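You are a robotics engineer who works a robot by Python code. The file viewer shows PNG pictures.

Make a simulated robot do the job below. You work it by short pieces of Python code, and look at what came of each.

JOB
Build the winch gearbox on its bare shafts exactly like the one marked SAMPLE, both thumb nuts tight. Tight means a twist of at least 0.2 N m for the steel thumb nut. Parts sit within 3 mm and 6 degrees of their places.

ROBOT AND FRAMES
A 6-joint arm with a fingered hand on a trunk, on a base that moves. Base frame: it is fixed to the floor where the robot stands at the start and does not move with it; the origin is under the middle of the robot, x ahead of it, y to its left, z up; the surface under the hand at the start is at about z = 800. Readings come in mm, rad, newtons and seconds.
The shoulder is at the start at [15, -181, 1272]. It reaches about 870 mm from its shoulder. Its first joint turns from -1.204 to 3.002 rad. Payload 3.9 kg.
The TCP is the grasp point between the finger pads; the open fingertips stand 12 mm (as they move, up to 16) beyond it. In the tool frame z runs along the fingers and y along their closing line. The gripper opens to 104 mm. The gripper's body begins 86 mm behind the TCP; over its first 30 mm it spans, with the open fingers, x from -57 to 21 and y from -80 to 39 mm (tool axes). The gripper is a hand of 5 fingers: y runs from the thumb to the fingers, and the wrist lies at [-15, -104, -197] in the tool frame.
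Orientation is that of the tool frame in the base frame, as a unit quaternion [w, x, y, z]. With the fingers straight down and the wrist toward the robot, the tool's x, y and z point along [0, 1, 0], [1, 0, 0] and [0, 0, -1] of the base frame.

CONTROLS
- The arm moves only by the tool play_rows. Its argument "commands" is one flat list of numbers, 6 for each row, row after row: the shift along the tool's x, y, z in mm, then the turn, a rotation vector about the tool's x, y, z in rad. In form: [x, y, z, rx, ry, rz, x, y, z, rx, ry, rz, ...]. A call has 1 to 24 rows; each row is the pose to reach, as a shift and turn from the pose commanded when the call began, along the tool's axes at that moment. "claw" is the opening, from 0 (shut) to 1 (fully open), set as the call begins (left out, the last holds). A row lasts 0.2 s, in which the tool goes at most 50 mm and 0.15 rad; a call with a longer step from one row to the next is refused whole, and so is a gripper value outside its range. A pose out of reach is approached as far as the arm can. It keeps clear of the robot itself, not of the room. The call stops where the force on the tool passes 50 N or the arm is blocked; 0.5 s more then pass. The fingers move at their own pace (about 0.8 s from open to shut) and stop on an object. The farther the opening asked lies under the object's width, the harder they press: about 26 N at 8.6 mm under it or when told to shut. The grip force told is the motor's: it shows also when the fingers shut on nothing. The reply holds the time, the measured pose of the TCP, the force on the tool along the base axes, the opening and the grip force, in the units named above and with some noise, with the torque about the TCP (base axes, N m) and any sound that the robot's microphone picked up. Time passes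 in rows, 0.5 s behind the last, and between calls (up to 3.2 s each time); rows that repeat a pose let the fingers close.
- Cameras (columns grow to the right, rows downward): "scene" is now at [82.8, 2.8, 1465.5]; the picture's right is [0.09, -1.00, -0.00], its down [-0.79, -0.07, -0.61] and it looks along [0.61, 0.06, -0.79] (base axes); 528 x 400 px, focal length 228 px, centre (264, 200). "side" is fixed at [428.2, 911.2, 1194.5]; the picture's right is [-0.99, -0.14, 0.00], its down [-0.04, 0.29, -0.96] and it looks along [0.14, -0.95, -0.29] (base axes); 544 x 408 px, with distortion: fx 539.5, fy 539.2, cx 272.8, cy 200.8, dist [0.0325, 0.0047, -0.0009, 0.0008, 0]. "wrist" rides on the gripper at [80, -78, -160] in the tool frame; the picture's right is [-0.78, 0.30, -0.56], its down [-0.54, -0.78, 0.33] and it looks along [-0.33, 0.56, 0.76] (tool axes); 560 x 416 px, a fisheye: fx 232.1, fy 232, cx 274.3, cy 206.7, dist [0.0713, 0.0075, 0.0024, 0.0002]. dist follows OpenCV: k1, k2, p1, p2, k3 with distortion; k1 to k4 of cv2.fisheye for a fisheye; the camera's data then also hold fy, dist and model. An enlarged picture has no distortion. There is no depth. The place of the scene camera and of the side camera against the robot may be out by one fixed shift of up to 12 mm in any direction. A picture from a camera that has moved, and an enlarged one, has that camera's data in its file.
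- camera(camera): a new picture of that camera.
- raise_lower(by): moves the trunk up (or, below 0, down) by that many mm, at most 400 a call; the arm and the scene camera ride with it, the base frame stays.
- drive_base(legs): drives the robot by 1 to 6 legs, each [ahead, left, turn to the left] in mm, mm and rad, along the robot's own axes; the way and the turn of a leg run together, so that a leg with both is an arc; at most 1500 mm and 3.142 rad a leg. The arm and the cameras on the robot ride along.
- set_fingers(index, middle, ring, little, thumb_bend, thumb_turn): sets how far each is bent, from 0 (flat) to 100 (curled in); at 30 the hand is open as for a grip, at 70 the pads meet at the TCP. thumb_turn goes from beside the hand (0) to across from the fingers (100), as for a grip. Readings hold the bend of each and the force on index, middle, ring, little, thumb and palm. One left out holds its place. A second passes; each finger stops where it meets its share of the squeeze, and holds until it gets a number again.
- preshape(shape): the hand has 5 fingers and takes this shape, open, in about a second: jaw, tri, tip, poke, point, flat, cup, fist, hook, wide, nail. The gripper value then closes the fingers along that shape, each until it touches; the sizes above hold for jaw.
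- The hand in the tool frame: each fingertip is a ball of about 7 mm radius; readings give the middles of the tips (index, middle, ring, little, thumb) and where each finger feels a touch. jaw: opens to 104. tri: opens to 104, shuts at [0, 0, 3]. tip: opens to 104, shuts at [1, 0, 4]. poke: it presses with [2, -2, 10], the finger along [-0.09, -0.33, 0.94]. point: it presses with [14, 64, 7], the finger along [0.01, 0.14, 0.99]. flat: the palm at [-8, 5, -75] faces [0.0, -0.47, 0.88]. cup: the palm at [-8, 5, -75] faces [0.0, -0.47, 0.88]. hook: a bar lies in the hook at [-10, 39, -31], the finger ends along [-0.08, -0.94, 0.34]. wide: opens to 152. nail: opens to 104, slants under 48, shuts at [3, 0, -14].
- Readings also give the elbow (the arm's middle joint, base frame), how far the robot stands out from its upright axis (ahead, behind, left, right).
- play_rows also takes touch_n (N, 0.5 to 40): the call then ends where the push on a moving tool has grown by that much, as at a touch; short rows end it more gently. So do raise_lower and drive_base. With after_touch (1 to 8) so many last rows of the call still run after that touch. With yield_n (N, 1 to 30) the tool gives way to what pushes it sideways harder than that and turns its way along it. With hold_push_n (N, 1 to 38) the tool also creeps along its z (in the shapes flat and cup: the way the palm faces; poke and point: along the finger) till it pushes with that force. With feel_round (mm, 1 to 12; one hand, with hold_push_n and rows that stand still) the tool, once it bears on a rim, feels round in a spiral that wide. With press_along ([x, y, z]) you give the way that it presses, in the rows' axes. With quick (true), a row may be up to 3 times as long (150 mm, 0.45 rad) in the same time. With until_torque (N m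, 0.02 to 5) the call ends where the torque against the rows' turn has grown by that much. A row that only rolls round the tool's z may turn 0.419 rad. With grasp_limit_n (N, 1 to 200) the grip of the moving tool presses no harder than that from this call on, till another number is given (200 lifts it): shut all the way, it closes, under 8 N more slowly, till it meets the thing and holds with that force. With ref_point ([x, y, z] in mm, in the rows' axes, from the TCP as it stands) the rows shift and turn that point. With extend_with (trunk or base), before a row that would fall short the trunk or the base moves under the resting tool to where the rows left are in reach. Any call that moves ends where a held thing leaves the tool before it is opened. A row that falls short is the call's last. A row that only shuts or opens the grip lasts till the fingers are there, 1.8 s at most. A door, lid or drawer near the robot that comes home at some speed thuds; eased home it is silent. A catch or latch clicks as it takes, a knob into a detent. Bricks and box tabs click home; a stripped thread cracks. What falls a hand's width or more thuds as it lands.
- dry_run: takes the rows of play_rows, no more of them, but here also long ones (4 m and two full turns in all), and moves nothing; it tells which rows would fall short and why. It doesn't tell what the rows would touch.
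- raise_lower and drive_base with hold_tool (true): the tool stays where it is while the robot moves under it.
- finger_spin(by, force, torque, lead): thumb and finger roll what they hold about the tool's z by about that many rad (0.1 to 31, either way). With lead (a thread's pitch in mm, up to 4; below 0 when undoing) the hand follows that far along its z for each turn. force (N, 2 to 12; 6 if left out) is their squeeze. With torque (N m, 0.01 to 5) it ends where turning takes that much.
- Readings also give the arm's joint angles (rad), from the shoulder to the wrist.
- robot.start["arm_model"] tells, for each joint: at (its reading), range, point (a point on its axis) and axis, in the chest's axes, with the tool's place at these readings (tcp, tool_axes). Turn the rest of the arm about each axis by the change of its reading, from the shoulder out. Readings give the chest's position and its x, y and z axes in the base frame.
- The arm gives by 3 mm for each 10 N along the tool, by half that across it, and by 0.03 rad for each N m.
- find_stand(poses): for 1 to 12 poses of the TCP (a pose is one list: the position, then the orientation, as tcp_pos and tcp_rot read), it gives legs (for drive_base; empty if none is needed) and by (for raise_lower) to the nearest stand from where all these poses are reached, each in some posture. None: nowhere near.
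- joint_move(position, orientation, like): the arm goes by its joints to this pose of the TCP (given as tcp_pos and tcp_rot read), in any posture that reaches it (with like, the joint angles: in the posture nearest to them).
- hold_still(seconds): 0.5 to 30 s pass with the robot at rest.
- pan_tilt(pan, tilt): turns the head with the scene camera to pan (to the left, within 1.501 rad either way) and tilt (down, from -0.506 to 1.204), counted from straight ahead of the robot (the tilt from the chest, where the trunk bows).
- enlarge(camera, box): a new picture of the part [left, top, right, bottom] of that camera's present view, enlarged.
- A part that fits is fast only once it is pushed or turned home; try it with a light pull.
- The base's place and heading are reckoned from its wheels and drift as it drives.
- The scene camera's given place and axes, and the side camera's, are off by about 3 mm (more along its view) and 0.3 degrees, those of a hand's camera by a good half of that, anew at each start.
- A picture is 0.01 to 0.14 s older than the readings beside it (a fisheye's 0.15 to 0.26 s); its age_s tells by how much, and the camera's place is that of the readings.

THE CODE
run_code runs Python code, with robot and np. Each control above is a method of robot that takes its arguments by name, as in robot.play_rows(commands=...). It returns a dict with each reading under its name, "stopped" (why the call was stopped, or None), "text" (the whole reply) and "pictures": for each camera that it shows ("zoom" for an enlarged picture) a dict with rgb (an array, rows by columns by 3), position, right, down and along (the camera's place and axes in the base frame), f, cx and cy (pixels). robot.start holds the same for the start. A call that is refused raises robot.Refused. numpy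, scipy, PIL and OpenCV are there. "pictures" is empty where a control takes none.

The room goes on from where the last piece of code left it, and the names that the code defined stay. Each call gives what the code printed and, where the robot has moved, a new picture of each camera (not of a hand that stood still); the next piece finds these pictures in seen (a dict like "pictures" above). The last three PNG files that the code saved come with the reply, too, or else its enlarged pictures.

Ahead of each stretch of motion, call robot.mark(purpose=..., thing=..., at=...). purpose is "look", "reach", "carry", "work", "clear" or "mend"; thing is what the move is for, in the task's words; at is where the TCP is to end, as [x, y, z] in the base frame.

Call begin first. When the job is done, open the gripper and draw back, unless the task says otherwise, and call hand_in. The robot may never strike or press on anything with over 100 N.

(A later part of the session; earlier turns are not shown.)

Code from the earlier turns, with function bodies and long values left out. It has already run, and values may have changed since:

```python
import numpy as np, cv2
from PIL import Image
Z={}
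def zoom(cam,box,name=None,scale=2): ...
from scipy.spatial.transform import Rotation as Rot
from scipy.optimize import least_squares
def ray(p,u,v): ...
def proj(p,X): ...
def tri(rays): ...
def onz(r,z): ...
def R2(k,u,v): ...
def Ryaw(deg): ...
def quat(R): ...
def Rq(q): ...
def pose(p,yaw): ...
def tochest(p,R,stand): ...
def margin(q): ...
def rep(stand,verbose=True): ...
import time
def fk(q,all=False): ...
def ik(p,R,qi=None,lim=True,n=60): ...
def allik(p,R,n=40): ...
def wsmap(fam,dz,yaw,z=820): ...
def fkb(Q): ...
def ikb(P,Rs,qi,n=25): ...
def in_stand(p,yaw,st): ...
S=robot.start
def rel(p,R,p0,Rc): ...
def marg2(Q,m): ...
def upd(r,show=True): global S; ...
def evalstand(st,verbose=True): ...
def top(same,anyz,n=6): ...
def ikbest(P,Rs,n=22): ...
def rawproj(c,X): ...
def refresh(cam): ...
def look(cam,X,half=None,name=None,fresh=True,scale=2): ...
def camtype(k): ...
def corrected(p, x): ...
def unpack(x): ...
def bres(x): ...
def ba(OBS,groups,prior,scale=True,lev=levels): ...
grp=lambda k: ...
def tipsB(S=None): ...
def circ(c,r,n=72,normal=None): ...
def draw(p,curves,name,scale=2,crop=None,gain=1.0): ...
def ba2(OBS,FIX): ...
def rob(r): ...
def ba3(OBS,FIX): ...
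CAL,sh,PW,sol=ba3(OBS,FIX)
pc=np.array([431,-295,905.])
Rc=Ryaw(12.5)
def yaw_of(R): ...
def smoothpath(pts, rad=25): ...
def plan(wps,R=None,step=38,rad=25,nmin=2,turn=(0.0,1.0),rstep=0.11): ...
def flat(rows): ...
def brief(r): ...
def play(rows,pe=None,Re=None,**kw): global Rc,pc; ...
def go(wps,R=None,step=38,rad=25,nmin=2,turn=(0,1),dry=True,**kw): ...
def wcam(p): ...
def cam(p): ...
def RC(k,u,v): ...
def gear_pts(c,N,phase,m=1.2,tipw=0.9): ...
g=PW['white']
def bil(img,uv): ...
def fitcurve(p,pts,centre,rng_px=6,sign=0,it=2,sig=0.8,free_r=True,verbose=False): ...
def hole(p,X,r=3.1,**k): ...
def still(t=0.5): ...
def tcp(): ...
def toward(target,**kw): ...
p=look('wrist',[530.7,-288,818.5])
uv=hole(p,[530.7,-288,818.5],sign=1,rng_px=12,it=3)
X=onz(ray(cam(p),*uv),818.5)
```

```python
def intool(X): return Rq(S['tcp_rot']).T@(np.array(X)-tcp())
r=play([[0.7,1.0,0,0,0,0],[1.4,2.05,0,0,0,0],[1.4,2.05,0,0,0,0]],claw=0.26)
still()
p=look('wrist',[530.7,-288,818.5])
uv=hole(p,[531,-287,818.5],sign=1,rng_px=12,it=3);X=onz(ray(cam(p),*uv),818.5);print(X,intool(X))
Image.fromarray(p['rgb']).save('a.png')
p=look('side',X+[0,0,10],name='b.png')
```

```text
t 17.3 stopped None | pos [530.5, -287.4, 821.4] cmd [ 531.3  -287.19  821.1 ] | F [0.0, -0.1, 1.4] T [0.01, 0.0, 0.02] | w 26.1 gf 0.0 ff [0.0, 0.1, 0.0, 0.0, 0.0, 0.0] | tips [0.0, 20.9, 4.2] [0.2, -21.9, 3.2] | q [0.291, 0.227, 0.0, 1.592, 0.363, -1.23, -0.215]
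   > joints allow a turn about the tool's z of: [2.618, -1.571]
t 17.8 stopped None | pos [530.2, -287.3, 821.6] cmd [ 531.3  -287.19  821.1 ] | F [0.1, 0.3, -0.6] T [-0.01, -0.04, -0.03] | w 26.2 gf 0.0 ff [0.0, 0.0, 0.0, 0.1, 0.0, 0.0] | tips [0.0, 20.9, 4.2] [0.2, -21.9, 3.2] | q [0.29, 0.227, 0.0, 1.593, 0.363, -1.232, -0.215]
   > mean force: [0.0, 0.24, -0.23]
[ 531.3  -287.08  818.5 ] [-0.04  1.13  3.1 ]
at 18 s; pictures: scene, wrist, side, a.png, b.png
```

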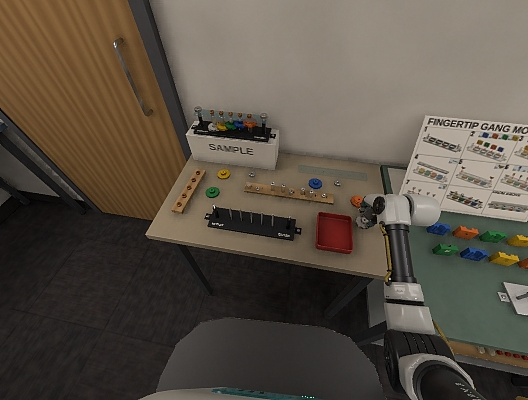

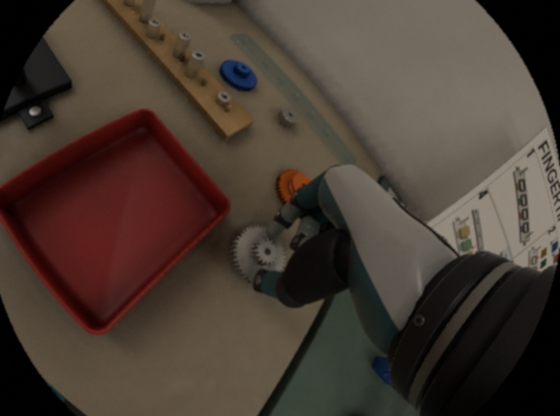

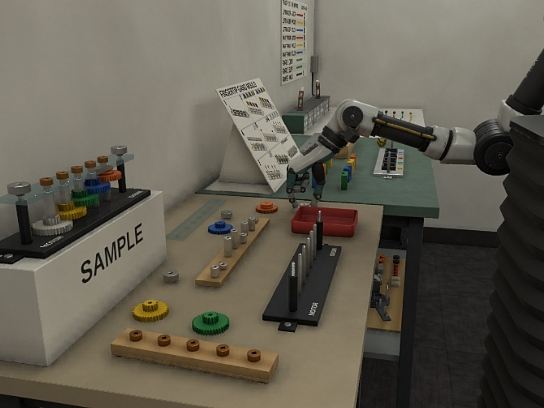

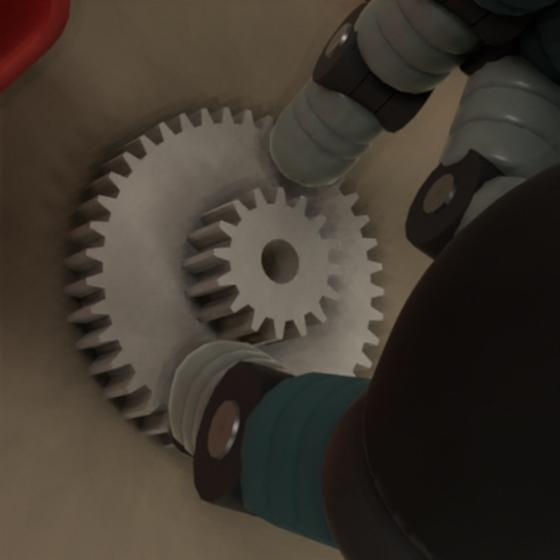

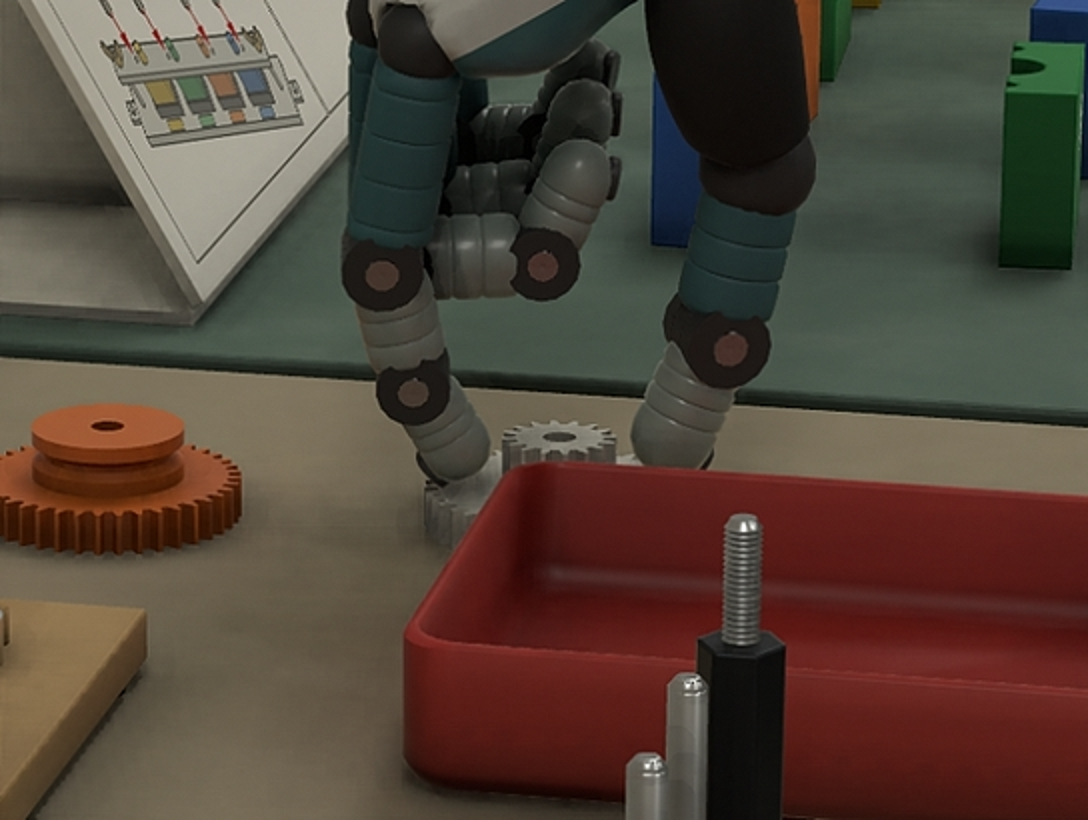

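```python
r=play([[0,0.3,1.2,0,0,0],[0,0.5,2.0,0,0,0]],touch_n=3)
r=play([[0,0,0,0,0,0]]*3,claw=0,grasp_limit_n=12)
print(r['text'])
p=look('wrist',[530.7,-288,818.5])
uv=hole(p,[531,-287,818.5],sign=1,rng_px=12,it=3);X=onz(ray(cam(p),*uv),818.5);print(X,intool(X))
Image.fromarray(p['rgb']).save('a.png')
p=look('side',X+[0,0,10],name='b.png')
```

```text
t 19.1 stopped stopped in row 2: the force on the tool changed by as much as was asked; the commanded pose now lies on the row's line, as far along as the tool got | pos [530.6, -287.1, 819.9] cmd [ 530.6 -287.1  819.9] | F [0.0, -0.1, 0.2] T [0.01, -0.01, 0.02] | w 26.6 gf 0.1 ff [0.2, 0.0, 0.0, 0.1, 0.0, 0.1] | tips [0.2, 19.5, 4.0] [0.2, -21.9, 3.2] | q [0.29, 0.227, 0.0, 1.592, 0.365, -1.229, -0.216]
   > joints allow a turn about the tool's z of: [2.618, -1.571]
   > stopped in row 2: the force on the tool changed by as much as was asked; the commanded pose now lies on the row's line, as far along as the tool got
t 20.5 stopped None | pos [530.4, -287.2, 819.7] cmd [ 530.6 -287.1  819.9] | F [0.6, -0.7, 0.8] T [0.01, -0.06, -0.02] | w 14.2 gf 12.2 ff [13.4, 0.0, 0.0, 0.0, 11.2, 0.0] | tips [1.2, 14.6, 4.3] [-0.2, -12.8, 3.0] | q [0.29, 0.227, 0.0, 1.592, 0.363, -1.229, -0.216]
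   > mean force: [-0.2, 0.12, 1.35]
   > touch: [[0.9, 10.8, 4.9], -, -, -, [-0.4, -7.5, 2.9]]
   > joints allow a turn about the tool's z of: [2.618, -1.571]
clock: 20.5
tcp_pos: [530.4, -287.2, 819.7]
tcp_rot: [-0.002, 0.626, 0.78, 0.001]
force: [0.6, -0.7, 0.8]
mean force: [-0.2, 0.12, 1.35]
wrist_torque: [0.01, -0.06, -0.02]
width: 14.2
gripper_force: 12.2
shape: tip
bend: [64.0, 96.0, 98.0, 99.0, 66.0, 100.0]
finger forces: [13.4, 0.0, 0.0, 0.0, 11.2, 0.0]
fingertips: [[1.2, 14.6, 4.3], [-9.1, -3.7, -51.7], [-25.1, -6.6, -60.6], [-35.7, -6.7, -65.9], [-0.2, -12.8, 3.0]]
touch: [[0.9, 10.8, 4.9], -, -, -, [-0.4, -7.5, 2.9]]
joint angles: [0.29, 0.227, 0.0, 1.592, 0.363, -1.229, -0.216]
elbow: [132.0, -255.7, 969.7]
joints allow a turn about the tool's z of: [2.618, -1.571]
trunk travel left (down, up): [-375.0, 82.0]
robot x, y, heading: [0.6, 0.0, -0.003]
stands out: [576.0, 284.0, 284.0, 364.0]
chest position: [-24.7, -1.6, 1272.0]
chest axes: [[0.9998, 0.0001, -0.02], [0.0, 1.0, 0.0025], [0.02, -0.0025, 0.9998]]
head pan, tilt: [0.089, 0.89]
[ 531.73 -287.21  818.5 ] [-0.31  1.3   1.2 ]
at 20 s; pictures: scene, wrist, side, a.png, b.png
```

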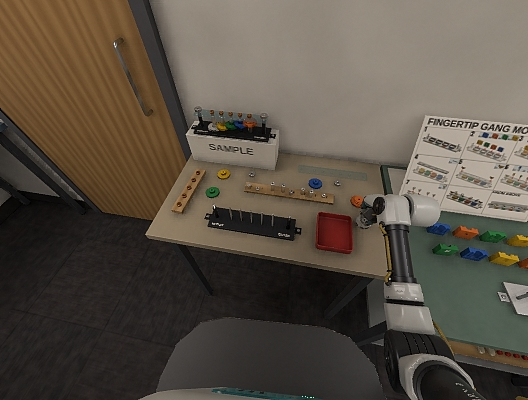

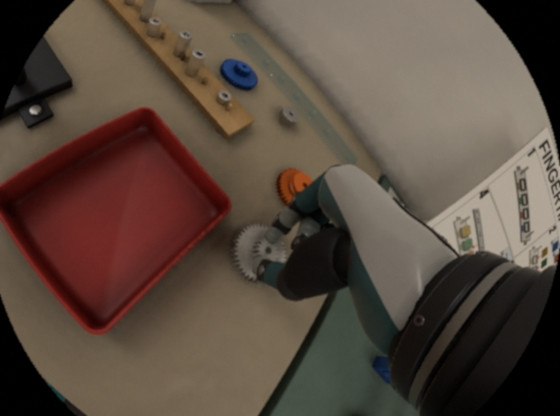

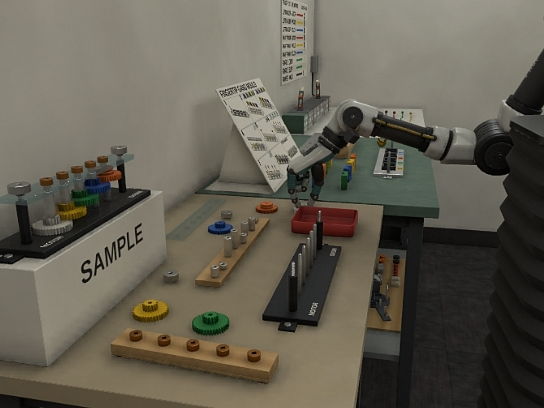

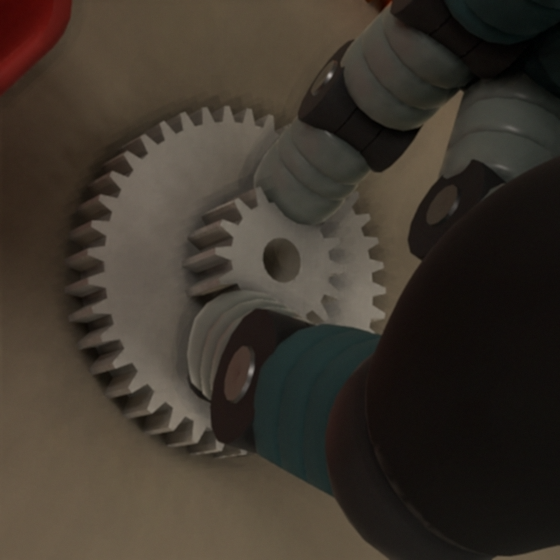

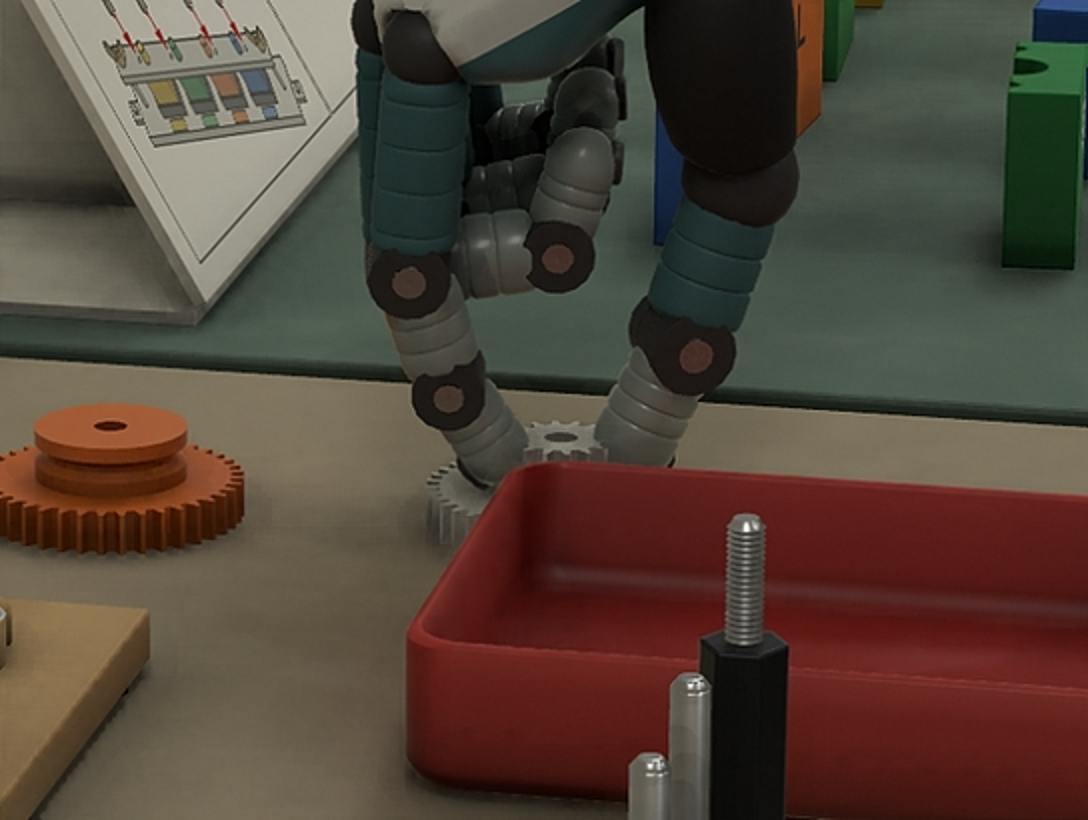

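```python
tests={'s1':([499.6,157,918],40,[826]),'s2':([496,122,918],40,[826]),'s3':([493,88,918],40,[830]),'s5':([486.6,18,918],35,[830]),
'plateOn':([493,88,905],-5.4,[866]),'pM':([504,209,906],30,[880]),'pD':([482,-33,906],20,[880]),
'yellow':([712,229,870],25,[819]),'green':([615.5,252,900],30,[819]),'blue':([694,-134,880],-5,[819]),'orange':([619,-283,880],-20,[819]),
'sp0':([643,117,900],0,[826]),'sp7':([625,-158,890],0,[822]),'nutL':([719,116,870],25,[814]),'nutR':([700,-218,860],-15,[814]),
'b0':([694,325.5,870],45,[828]),'b4':([536,351,900],70,[828]),'b3':([576,345,900],60,[828]),'plate':([760,-202,850],-5.4,[812])}
def teststand(st,keys=None):
    out={}
    for k,(p,y,zs) in tests.items():
        if keys and k not in keys: continue
        ps=[in_stand([560,60,920],20,st),in_stand(p,y,st)]+[in_stand([p[0],p[1],z],y,st) for z in zs]
        rows=[rel(q[:3],Rq(q[3:]),pc,Rc) for q in ps]
        t=robot.dry_run(commands=flat(rows))['text'].split('\n')[0]
        if 'every row' not in t: out[k]=t[17:130]
    return out
for st in [(15,195,0.48,70),(10,200,0.5,70),(20,180,0.55,70),(10,160,0.6,70),(30,210,0.5,70)]:
    print(st)
    for k,v in teststand(st).items(): print('   ',k,v)
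```

```text
(15, 195, 0.48, 70)
    pM  row 2, 3 (row 2: the arm would meet the robot's body; short by 8.0 mm and 0.0 rad; the last pose is in reach wit
    pD  row 2 (row 2: the arm can't take that pose from this posture; short by 22.0 mm and 0.0 rad; another posture of t
    plate  row 2, 3 (row 2: the arm is stretched; short by 25.0 mm and 0.035 rad; the last pose is in reach with the trunk 
(10, 200, 0.5, 70)
    s5  row 2 (row 2: the arm can't take that pose from this posture; short by 9.0 mm and 0.035 rad; another posture of 
    pD  row 2 (row 2: the arm can't take that pose from this posture; short by 36.0 mm and 0.0 rad; another posture of t
    plate  row 2, 3 (row 2: the arm is stretched; short by 30.0 mm and 0.035 rad; the last pose is in reach with the trunk 
(20, 180, 0.55, 70)
    s5  row 2 (row 2: the arm can't take that pose from this posture; short by 19.0 mm and 0.052 rad; another posture of
    pM  row 2, 3 (row 2: the arm would meet the robot's body; short by 8.0 mm and 0.0 rad; the last pose is in reach wit
    pD  row 2, 3 (row 2: the arm can't take that pose from this posture; short by 47.0 mm and 0.0 rad; the last pose is 
    orange  row 2, 3 (row 2: the arm can't take that pose from this posture; short by 210.0 mm and 0.419 rad; another postur
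    plate  row 2, 3 (row 2: the arm is stretched; short by 6.0 mm and 0.0 rad; the last pose is in reach with the trunk mov
(10, 160, 0.6, 70)
    s5  row 2 (row 2: the arm can't take that pose from this posture; short by 20.0 mm and 0.052 rad; another posture of
    pD  row 2, 3 (row 2: the arm can't take that pose from this posture; short by 48.0 mm and 0.0 rad; the last pose is 
    orange  row 2, 3 (row 2: the arm can't take that pose from this posture; short by 224.0 mm and 0.454 rad; another postur
    plate  row 3 (row 3: the arm is stretched; short by 38.0 mm and 0.0 rad; the last pose is in reach with the trunk moved
(30, 210, 0.5, 70)
    s5  row 2 (row 2: the arm can't take that pose from this posture; short by 28.0 mm and 0.087 rad; another posture of
    pM  row 3 (row 3: the arm would meet the robot's body; short by 25.0 mm and 0.0 rad; the last pose is in reach with 
    pD  row 2, 3 (row 2: the arm can't take that pose from this posture; short by 57.0 mm and 0.0 rad; the last pose is 
    orange  row 2 (row 2: the arm can't take that pose from this posture; short by 214.0 mm and 0.436 rad; another posture o
    plate  row 2, 3 (row 2: the arm is stretched; short by 15.0 mm and 0.017 rad; the last pose is in reach with the trunk
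at 20 s; pictures: scene, wrist, side
```

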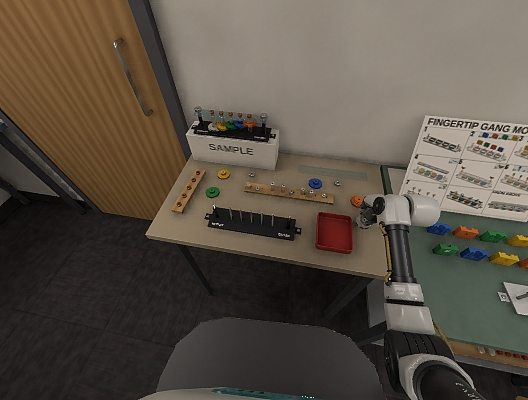

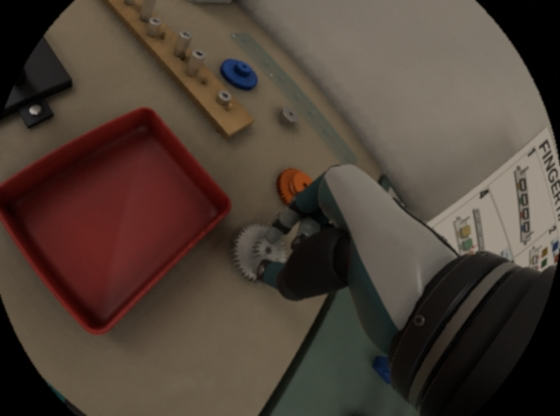

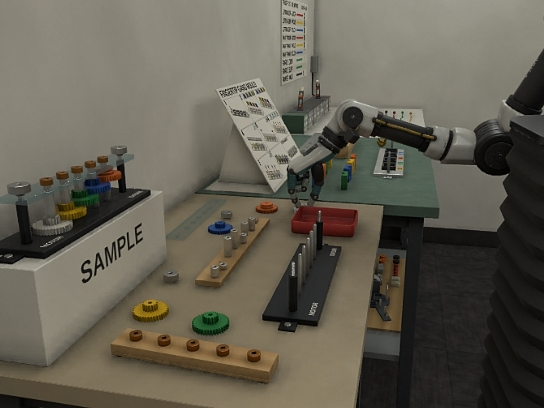

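```python
t0=time.time()
keys=['s1','s5','plateOn','pM','pD','yellow','orange','nutR','b0','b4','blue']
for st in [(0,200,0.45,70),(0,220,0.42,70),(15,220,0.42,70),(0,240,0.35,70),(20,240,0.35,70),(0,200,0.45,40),(0,225,0.4,40),(0,240,0.35,30),(15,250,0.32,40),(-15,190,0.48,40),(-15,220,0.4,10),(0,260,0.3,10)]:
    o=teststand(st,keys)
    print(st,{k:(v[:10],'body' if 'body' in v else 'stretch' if 'stretch' in v else 'posture',v.split('short by ')[-1][:5]) for k,v in o.items()})
print(time.time()-t0)
```

```text
(0, 200, 0.45, 70) {'nutR': (' row 3 (ro', 'stretch', '12.0 '), 'b0': (' row 3 (ro', 'stretch', '25.0 ')}
(0, 220, 0.42, 70) {'pD': (' row 2 (ro', 'posture', '4.0 m'), 'nutR': (' row 3 (ro', 'stretch', '35.0 '), 'b0': (' row 3 (ro', 'stretch', '22.0 ')}
(15, 220, 0.42, 70) {'pM': (' row 3 (ro', 'body', '26.0 '), 'pD': (' row 2 (ro', 'posture', '15.0 '), 'nutR': (' row 3 (ro', 'stretch', '10.0 ')}
(0, 240, 0.35, 70) {'nutR': (' row 2, 3 ', 'stretch', '14.0 '), 'b0': (' row 3 (ro', 'stretch', '36.0 ')}
(20, 240, 0.35, 70) {'pM': (' row 2, 3 ', 'body', '8.0 m'), 'nutR': (' row 3 (ro', 'stretch', '33.0 '), 'b4': (' row 2, 3 ', 'body', '15.0 ')}
(0, 200, 0.45, 40) {'s5': (' row 2 (ro', 'posture', '7.0 m'), 'pD': (' row 2, 3 ', 'posture', '33.0 ')}
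(0, 225, 0.4, 40) {'pD': (' row 2, 3 ', 'posture', '28.0 '), 'nutR': (' row 3 (ro', 'stretch', '12.0 ')}
(0, 240, 0.35, 30) {'pD': (' row 2 (ro', 'posture', '22.0 '), 'nutR': (' row 3 (ro', 'stretch', '30.0 ')}
(15, 250, 0.32, 40) {'pD': (' row 2 (ro', 'posture', '17.0 '), 'nutR': (' row 3 (ro', 'stretch', '29.0 '), 'b4': (' row 2, 3 ', 'body', '15.0 ')}
(-15, 190, 0.48, 40) {'s5': (' row 2 (ro', 'posture', '4.0 m'), 'pD': (' row 2, 3 ', 'posture', '31.0 '), 'b0': (' row 3 (ro', 'stretch', '20.0 ')}
(-15, 220, 0.4, 10) {'s5': (' row 2 (ro', 'posture', '10.0 '), 'pD': (' row 2, 3 ', 'posture', '38.0 '), 'nutR': (' row 3 (ro', 'stretch', '9.0 m')}
(0, 260, 0.3, 10) {'pD': (' row 2, 3 ', 'posture', '26.0 '), 'nutR': (' row 3 (ro', 'stretch', '46.0 ')}
22.167424201965332
at 20 s; pictures: scene, wrist, side
```

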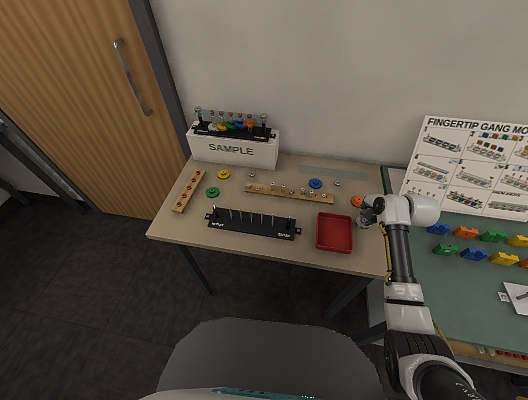

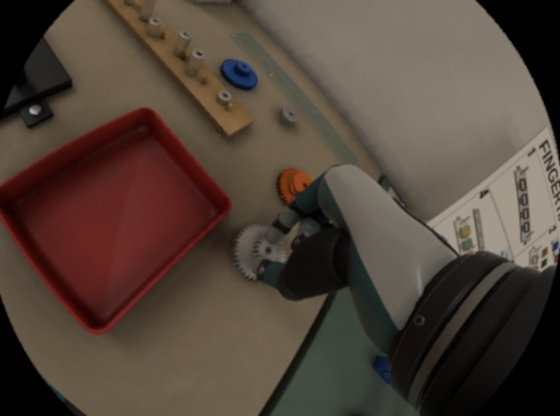

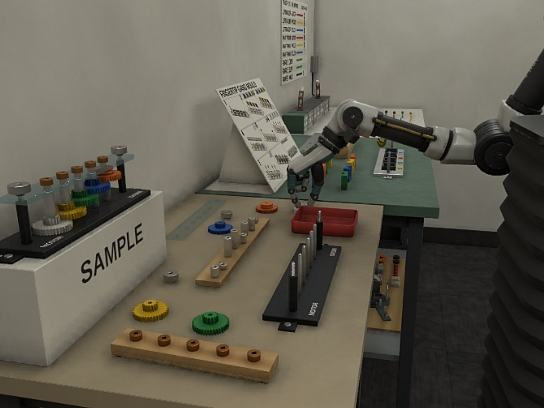

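```python
robot.mark(purpose='carry',thing='white gear',at=[499.6,157,829])
r=upd(robot.raise_lower(by=70),False);pc=pc+[0,0,70];brief(r)
print(r['trunk travel left (down, up)'],r['chest position'])
p=look('wrist',tcp(),name='a.png');Z['w4']=p
p=look('side',tcp(),name='b.png');Z['d4']=p
```

```text
t 21.9 stopped None | pos [530.7, -287.7, 889.9] cmd [ 530.6 -287.1  889.9] | F [0.0, -0.3, -0.3] T [-0.01, -0.02, -0.03] | w 13.7 gf 11.6 ff [11.1, 0.0, 0.1, 0.0, 12.0, 0.0] | tips [1.2, 14.6, 4.3] [-0.2, -12.8, 3.0] | q [0.288, 0.222, 0.0, 1.562, 0.361, -1.218, -0.225]
   > touch: [[1.0, 11.1, 3.9], -, -, -, [1.1, -8.6, 3.8]]
[-445.0, 12.0] [-28.2, -3.4, 1342.5]
at 22 s; pictures: scene, wrist, side, a.png, b.png
```

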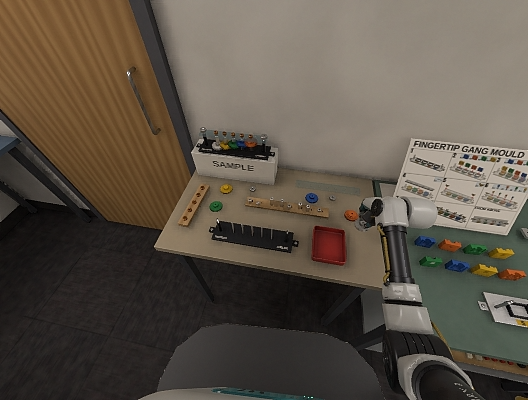

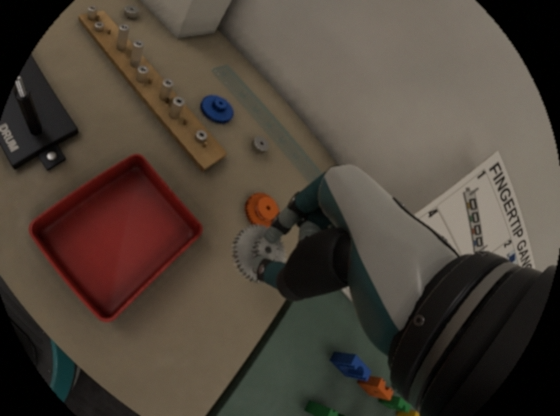

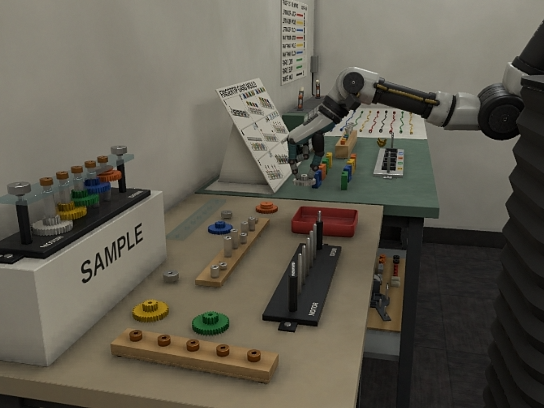

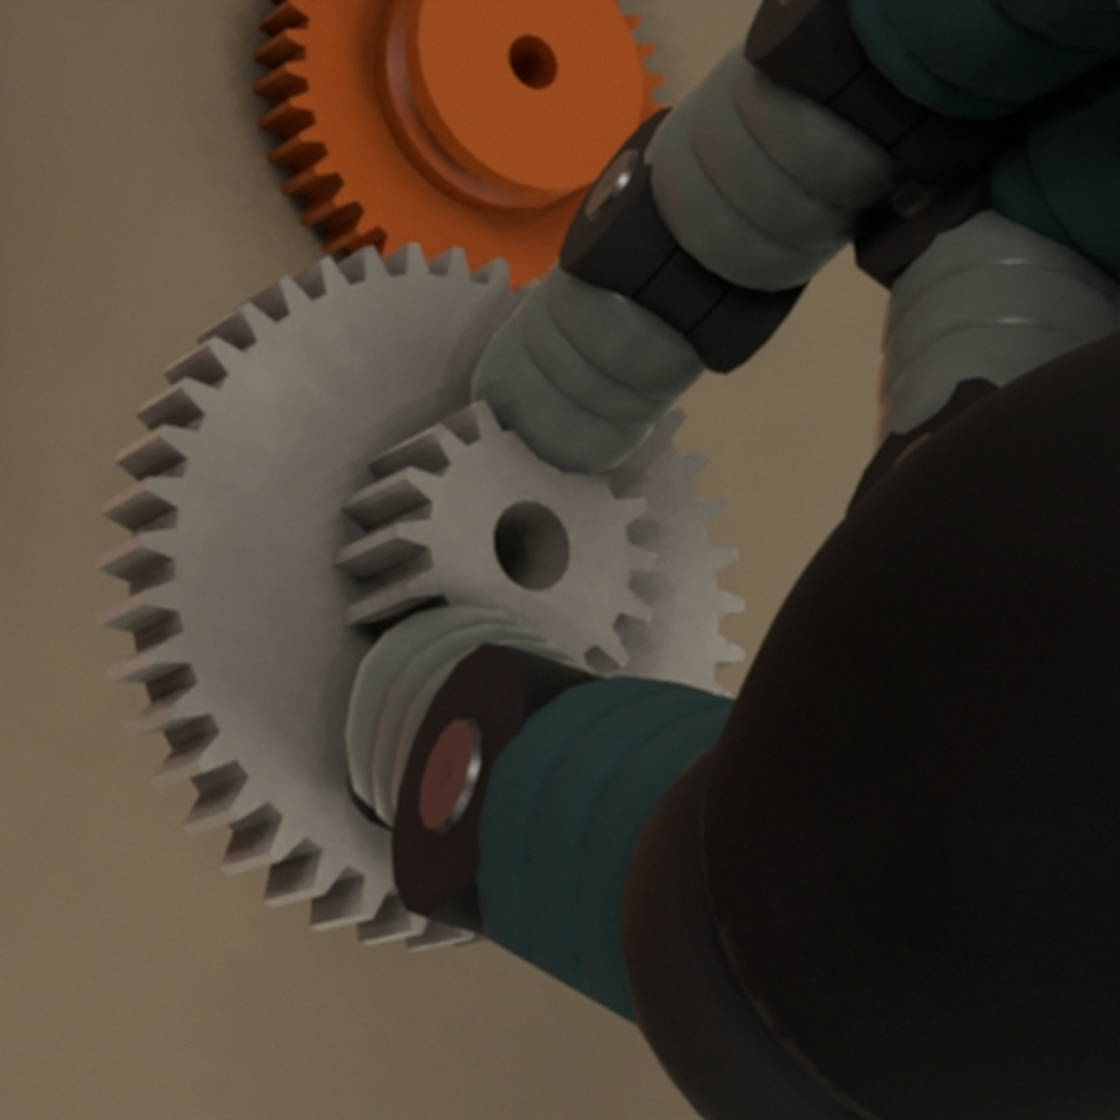

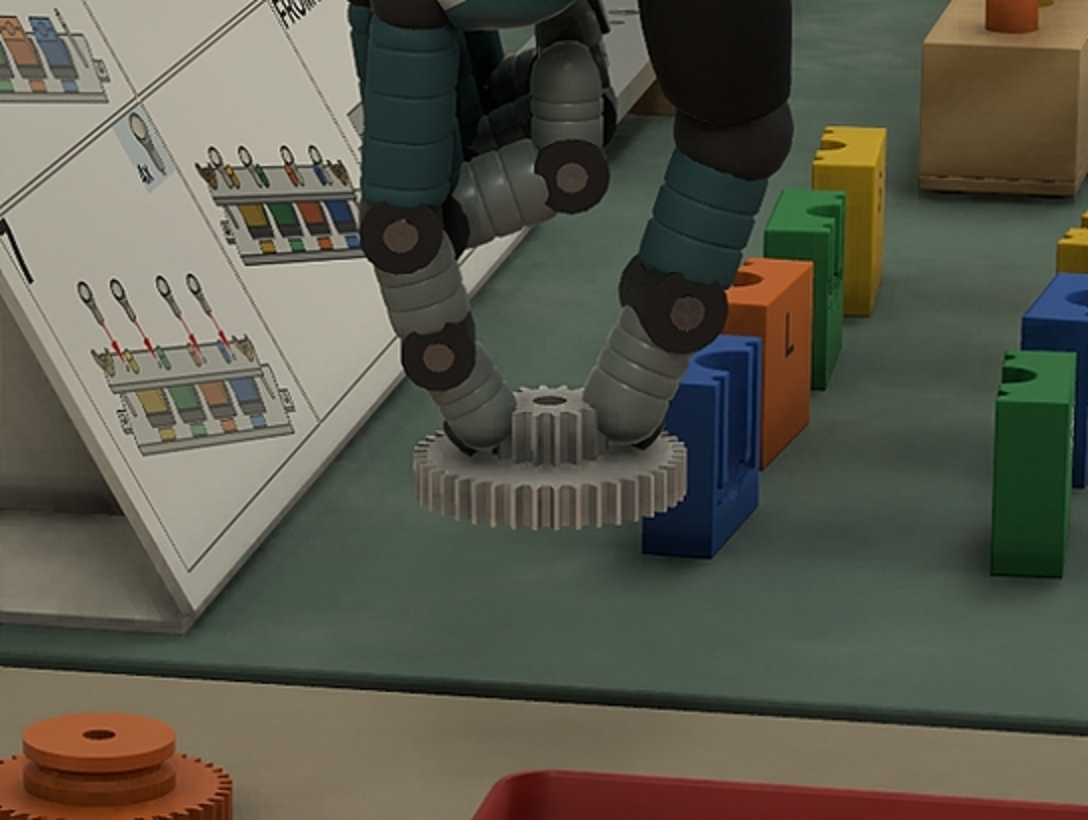

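```python
r=upd(robot.drive_base(legs=[[0,205,0],[0,0,0.443]]),True)
```

```text
clock: 24.8
tcp_pos: [602.8, 178.3, 892.0]
tcp_rot: [-0.001, 0.435, 0.9, 0.0]
force: [-0.4, -0.5, 0.2]
wrist_torque: [-0.02, -0.01, -0.01]
width: 11.9
gripper_force: 12.5
shape: tip
bend: [64.0, 100.0, 100.0, 100.0, 66.0, 100.0]
finger forces: [10.4, 0.1, 0.0, 0.1, 10.8, 0.0]
fingertips: [[1.2, 14.6, 4.3], [-8.1, -2.9, -58.2], [-24.7, -3.8, -65.4], [-36.8, -6.1, -69.5], [1.5, -13.5, 3.2]]
touch: [[1.1, 9.9, 3.8], -, -, -, [1.1, -8.3, 3.3]]
joint angles: [0.288, 0.222, 0.0, 1.566, 0.36, -1.223, -0.223]
elbow: [230.2, 33.6, 1039.4]
trunk travel left (down, up): [-445.0, 12.0]
robot x, y, heading: [-1.1, 200.9, 0.45]
stands out: [578.0, 309.0, 285.0, 364.0]
chest position: [-23.5, 188.0, 1341.8]
chest axes: [[0.8995, 0.4369, -0.0021], [-0.4369, 0.8995, 0.0023], [0.0028, -0.0011, 1.0]]
head pan, tilt: [0.089, 0.89]
at 25 s; pictures: scene, wrist, side
```

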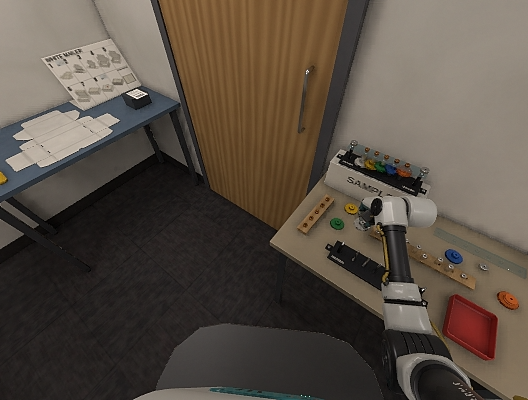

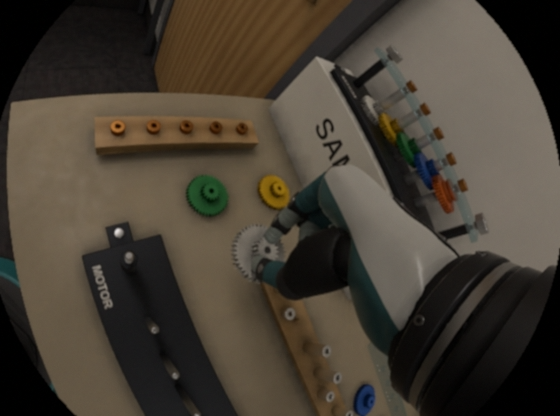

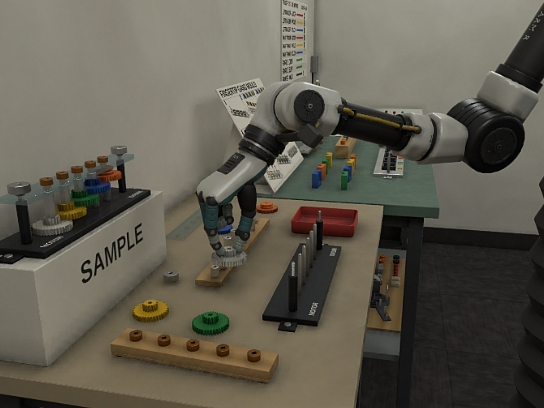

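```python
still()
pc=tcp();Rc=Rq(S['tcp_rot']);print(yaw_of(Rc),Rc[:,2])
Z['w5a']=look('wrist',[660,270,818],half=55)
Z['w5b']=look('wrist',[500,170,860],half=65)
Z['d5']=look('side',tcp()-[0,0,10])
def marks(keys,r=3.1): return [circ(PW[k],r,24) for k in keys]
draw(cam(Z['w5a']),marks(['green','yellow','b0','b1','b2','b3','b4']),'a.png',gain=1.3)
draw(cam(Z['w5b']),marks(['postM','s1','s2','s3','screwL']),'b.png',gain=1.6)
T=tipsB();p=cam(Z['d5'])
draw(p,[circ(t,7,36,normal=t-p['position']) for t in (T[0],T[4])],'c.png',gain=1.3)
```

```text
t 25.3 stopped None | pos [601.7, 176.6, 889.5] cmd [ 530.6 -287.1  889.9] | F [-0.1, 0.1, -0.2] T [0.01, -0.01, 0.02] | w 11.9 gf 11.8 ff [10.4, 0.0, 0.1, 0.1, 11.0, 0.1] | tips [1.2, 14.6, 4.3] [1.5, -13.5, 3.2] | q [0.288, 0.222, 0.0, 1.566, 0.361, -1.222, -0.223]
   > mean force: [-0.23, -0.22, -0.57]
   > touch: [[1.4, 9.9, 4.8], -, -, -, [1.2, -8.3, 3.2]]
38.30470853679005 [-0.  0. -1.]
at 25 s; pictures: scene, wrist, side, a.png, b.png, c.png
```

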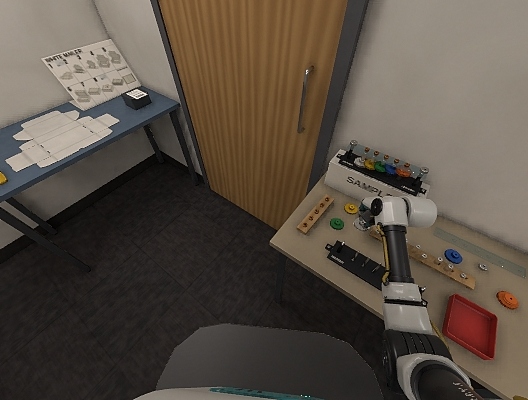

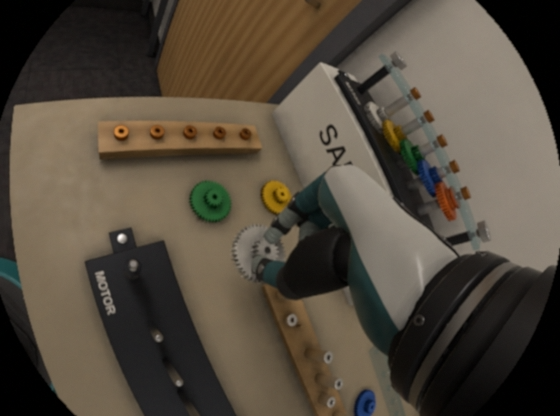

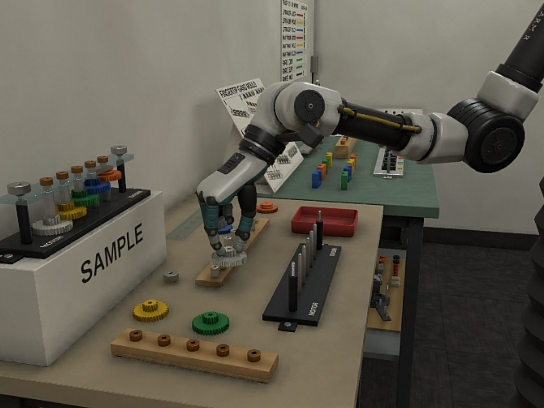

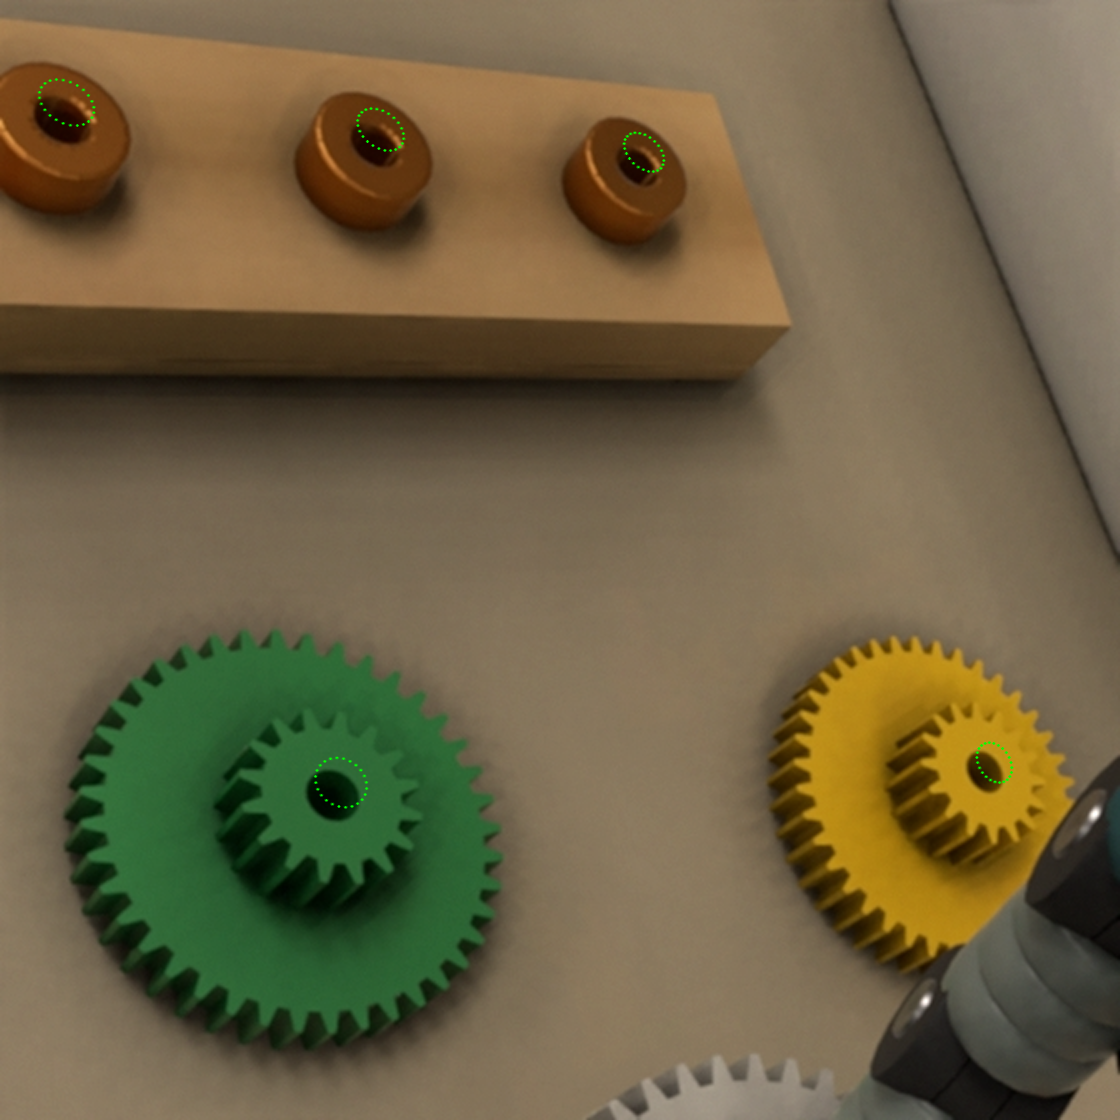

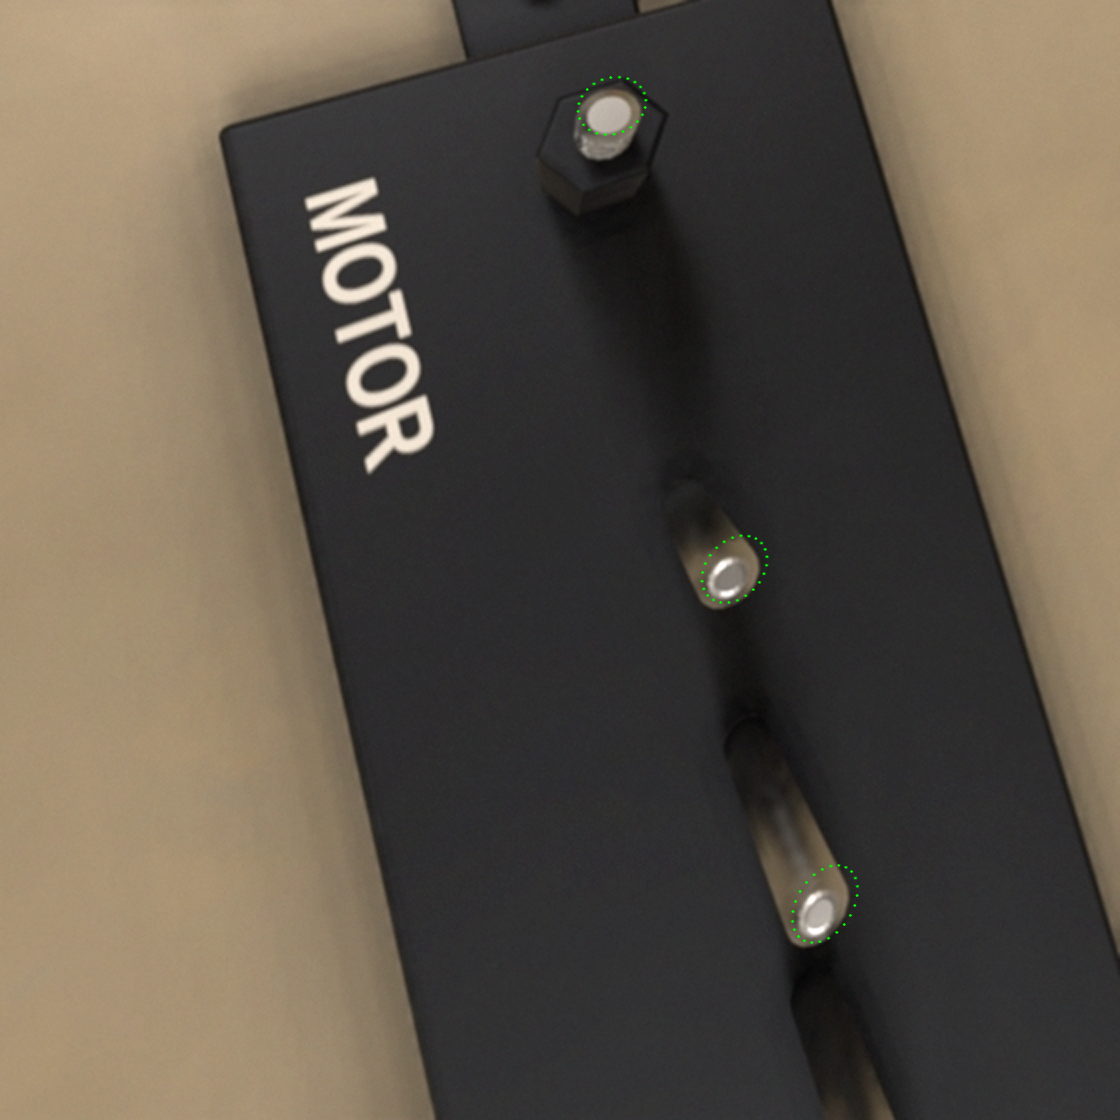

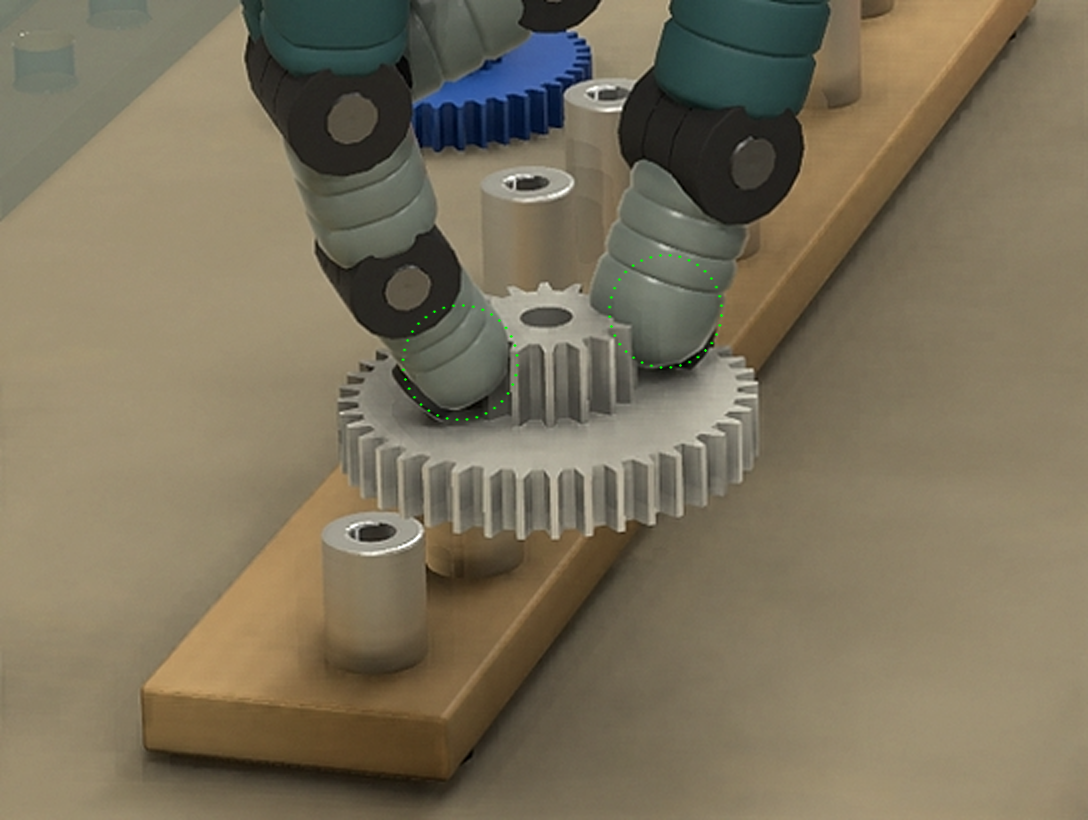

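```python
def pnp(obs,rotsig=0.3,tsig=(5,5,5)):
    # obs: (X in W, picture, u, v in zoom px). finds D,rot with camera_W = rot*(camera_B - D) about the camera
    def f(x):
        R=Rot.from_rotvec(x[3:]).as_matrix();out=[]
        for X,p,u,v in obs:
            q=moved(p,x);out+=list(rob((proj(q,X)-[u,v])/0.7))
        return np.r_[out,x[:3]/tsig,x[3:]/np.radians(rotsig)]
    s=least_squares(f,np.zeros(6),x_scale='jac');return s.x,s.fun[:2*len(obs)].reshape(-1,2)*0.7
def moved(p,x):
    q=cam(p);R=Rot.from_rotvec(x[3:]).as_matrix();t=tcp() if 'tcp' not in p else p['tcp']
    q['position']=t+R@(q['position']-t)-x[:3]
    for a in ('right','down','along'): q[a]=R@q[a]
    return q
ob=[]
for k,(u,v) in {'green':(333,795),'yellow':(986,771),'b0':(640,164),'b1':(376,142),'b2':(62,117)}.items():
    p=Z['w5a'];X=onz(ray(cam(p),u/2,v/2),PW[k][2])
    uv=hole(p,X,r=3.1 if k[0]!='b' else 8,rng_px=4,verbose=True) if k[0]!='b' else np.array([u/2,v/2]);ob.append((PW[k],p,*uv))
for k,(u,v,r) in {'postM':(609,115,2.0),'s1':(729,578,1.6),'s2':(818,915,1.6)}.items():
    ob.append((PW[k]+[0,0,0.8],Z['w5b'],u/2,v/2))
x,e=pnp(ob);print(x[:3],np.degrees(x[3:]));print(e)
D=x[:3].copy()
pw=look('wrist',tcp());Z['w5c']=pw
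uv=hole(pw,tcp()+[0,0,-1],sign=1,rng_px=14,it=3,verbose=True)
pd=Z['d5'];uv2=hole(pd,onz(ray(cam(pd),546/2,317/2),888),sign=1,rng_px=3,verbose=True)
X,res=tri([ray(moved(pw,x),*uv),ray(cam(pd),*uv2)]);print('gear top W',X,res,'tool',intool(X+D))
draw(cam(pd),[circ(X,10.8,120),circ(X,3.2,40),(circ(X-[0,0,10],26.1,200),(255,0,0)),(circ(X-[0,0,18],26.1,200),(255,255,0))],'a.png',gain=1.2)
draw(moved(pw,x),[circ(X,10.8,120),circ(X,3.2,40),(circ(X-[0,0,10],26.1,200),(255,0,0)),(circ(X-[0,0,18],26.1,200),(255,255,0))],'b.png',gain=1.3)
```

```text
shift [-0.06  0.23  0.15] inl 0.98
shift [-0.54  0.48 -0.01] inl 1.0
[-0.71 -0.91 -1.7 ] [-0.12 -0.09  0.09]
[[ 0.48 -0.33]
 [ 0.72  0.94]
 [-0.63  0.29]
 [-0.21  0.16]
 [-0.03 -0.62]
 [-0.58  0.12]
 [ 0.    0.32]
 [ 0.26 -0.57]]
shift [-2.64 -1.18  0.63] inl 0.98
shift [0.09 0.26 0.46] inl 1.0
gear top W [603.54 177.63 888.04] [array([ 0., -0.,  0.]), array([-0.,  0., -0.])] tool [-0.61  0.96  3.16]
at 25 s; pictures: a.png, b.png
```

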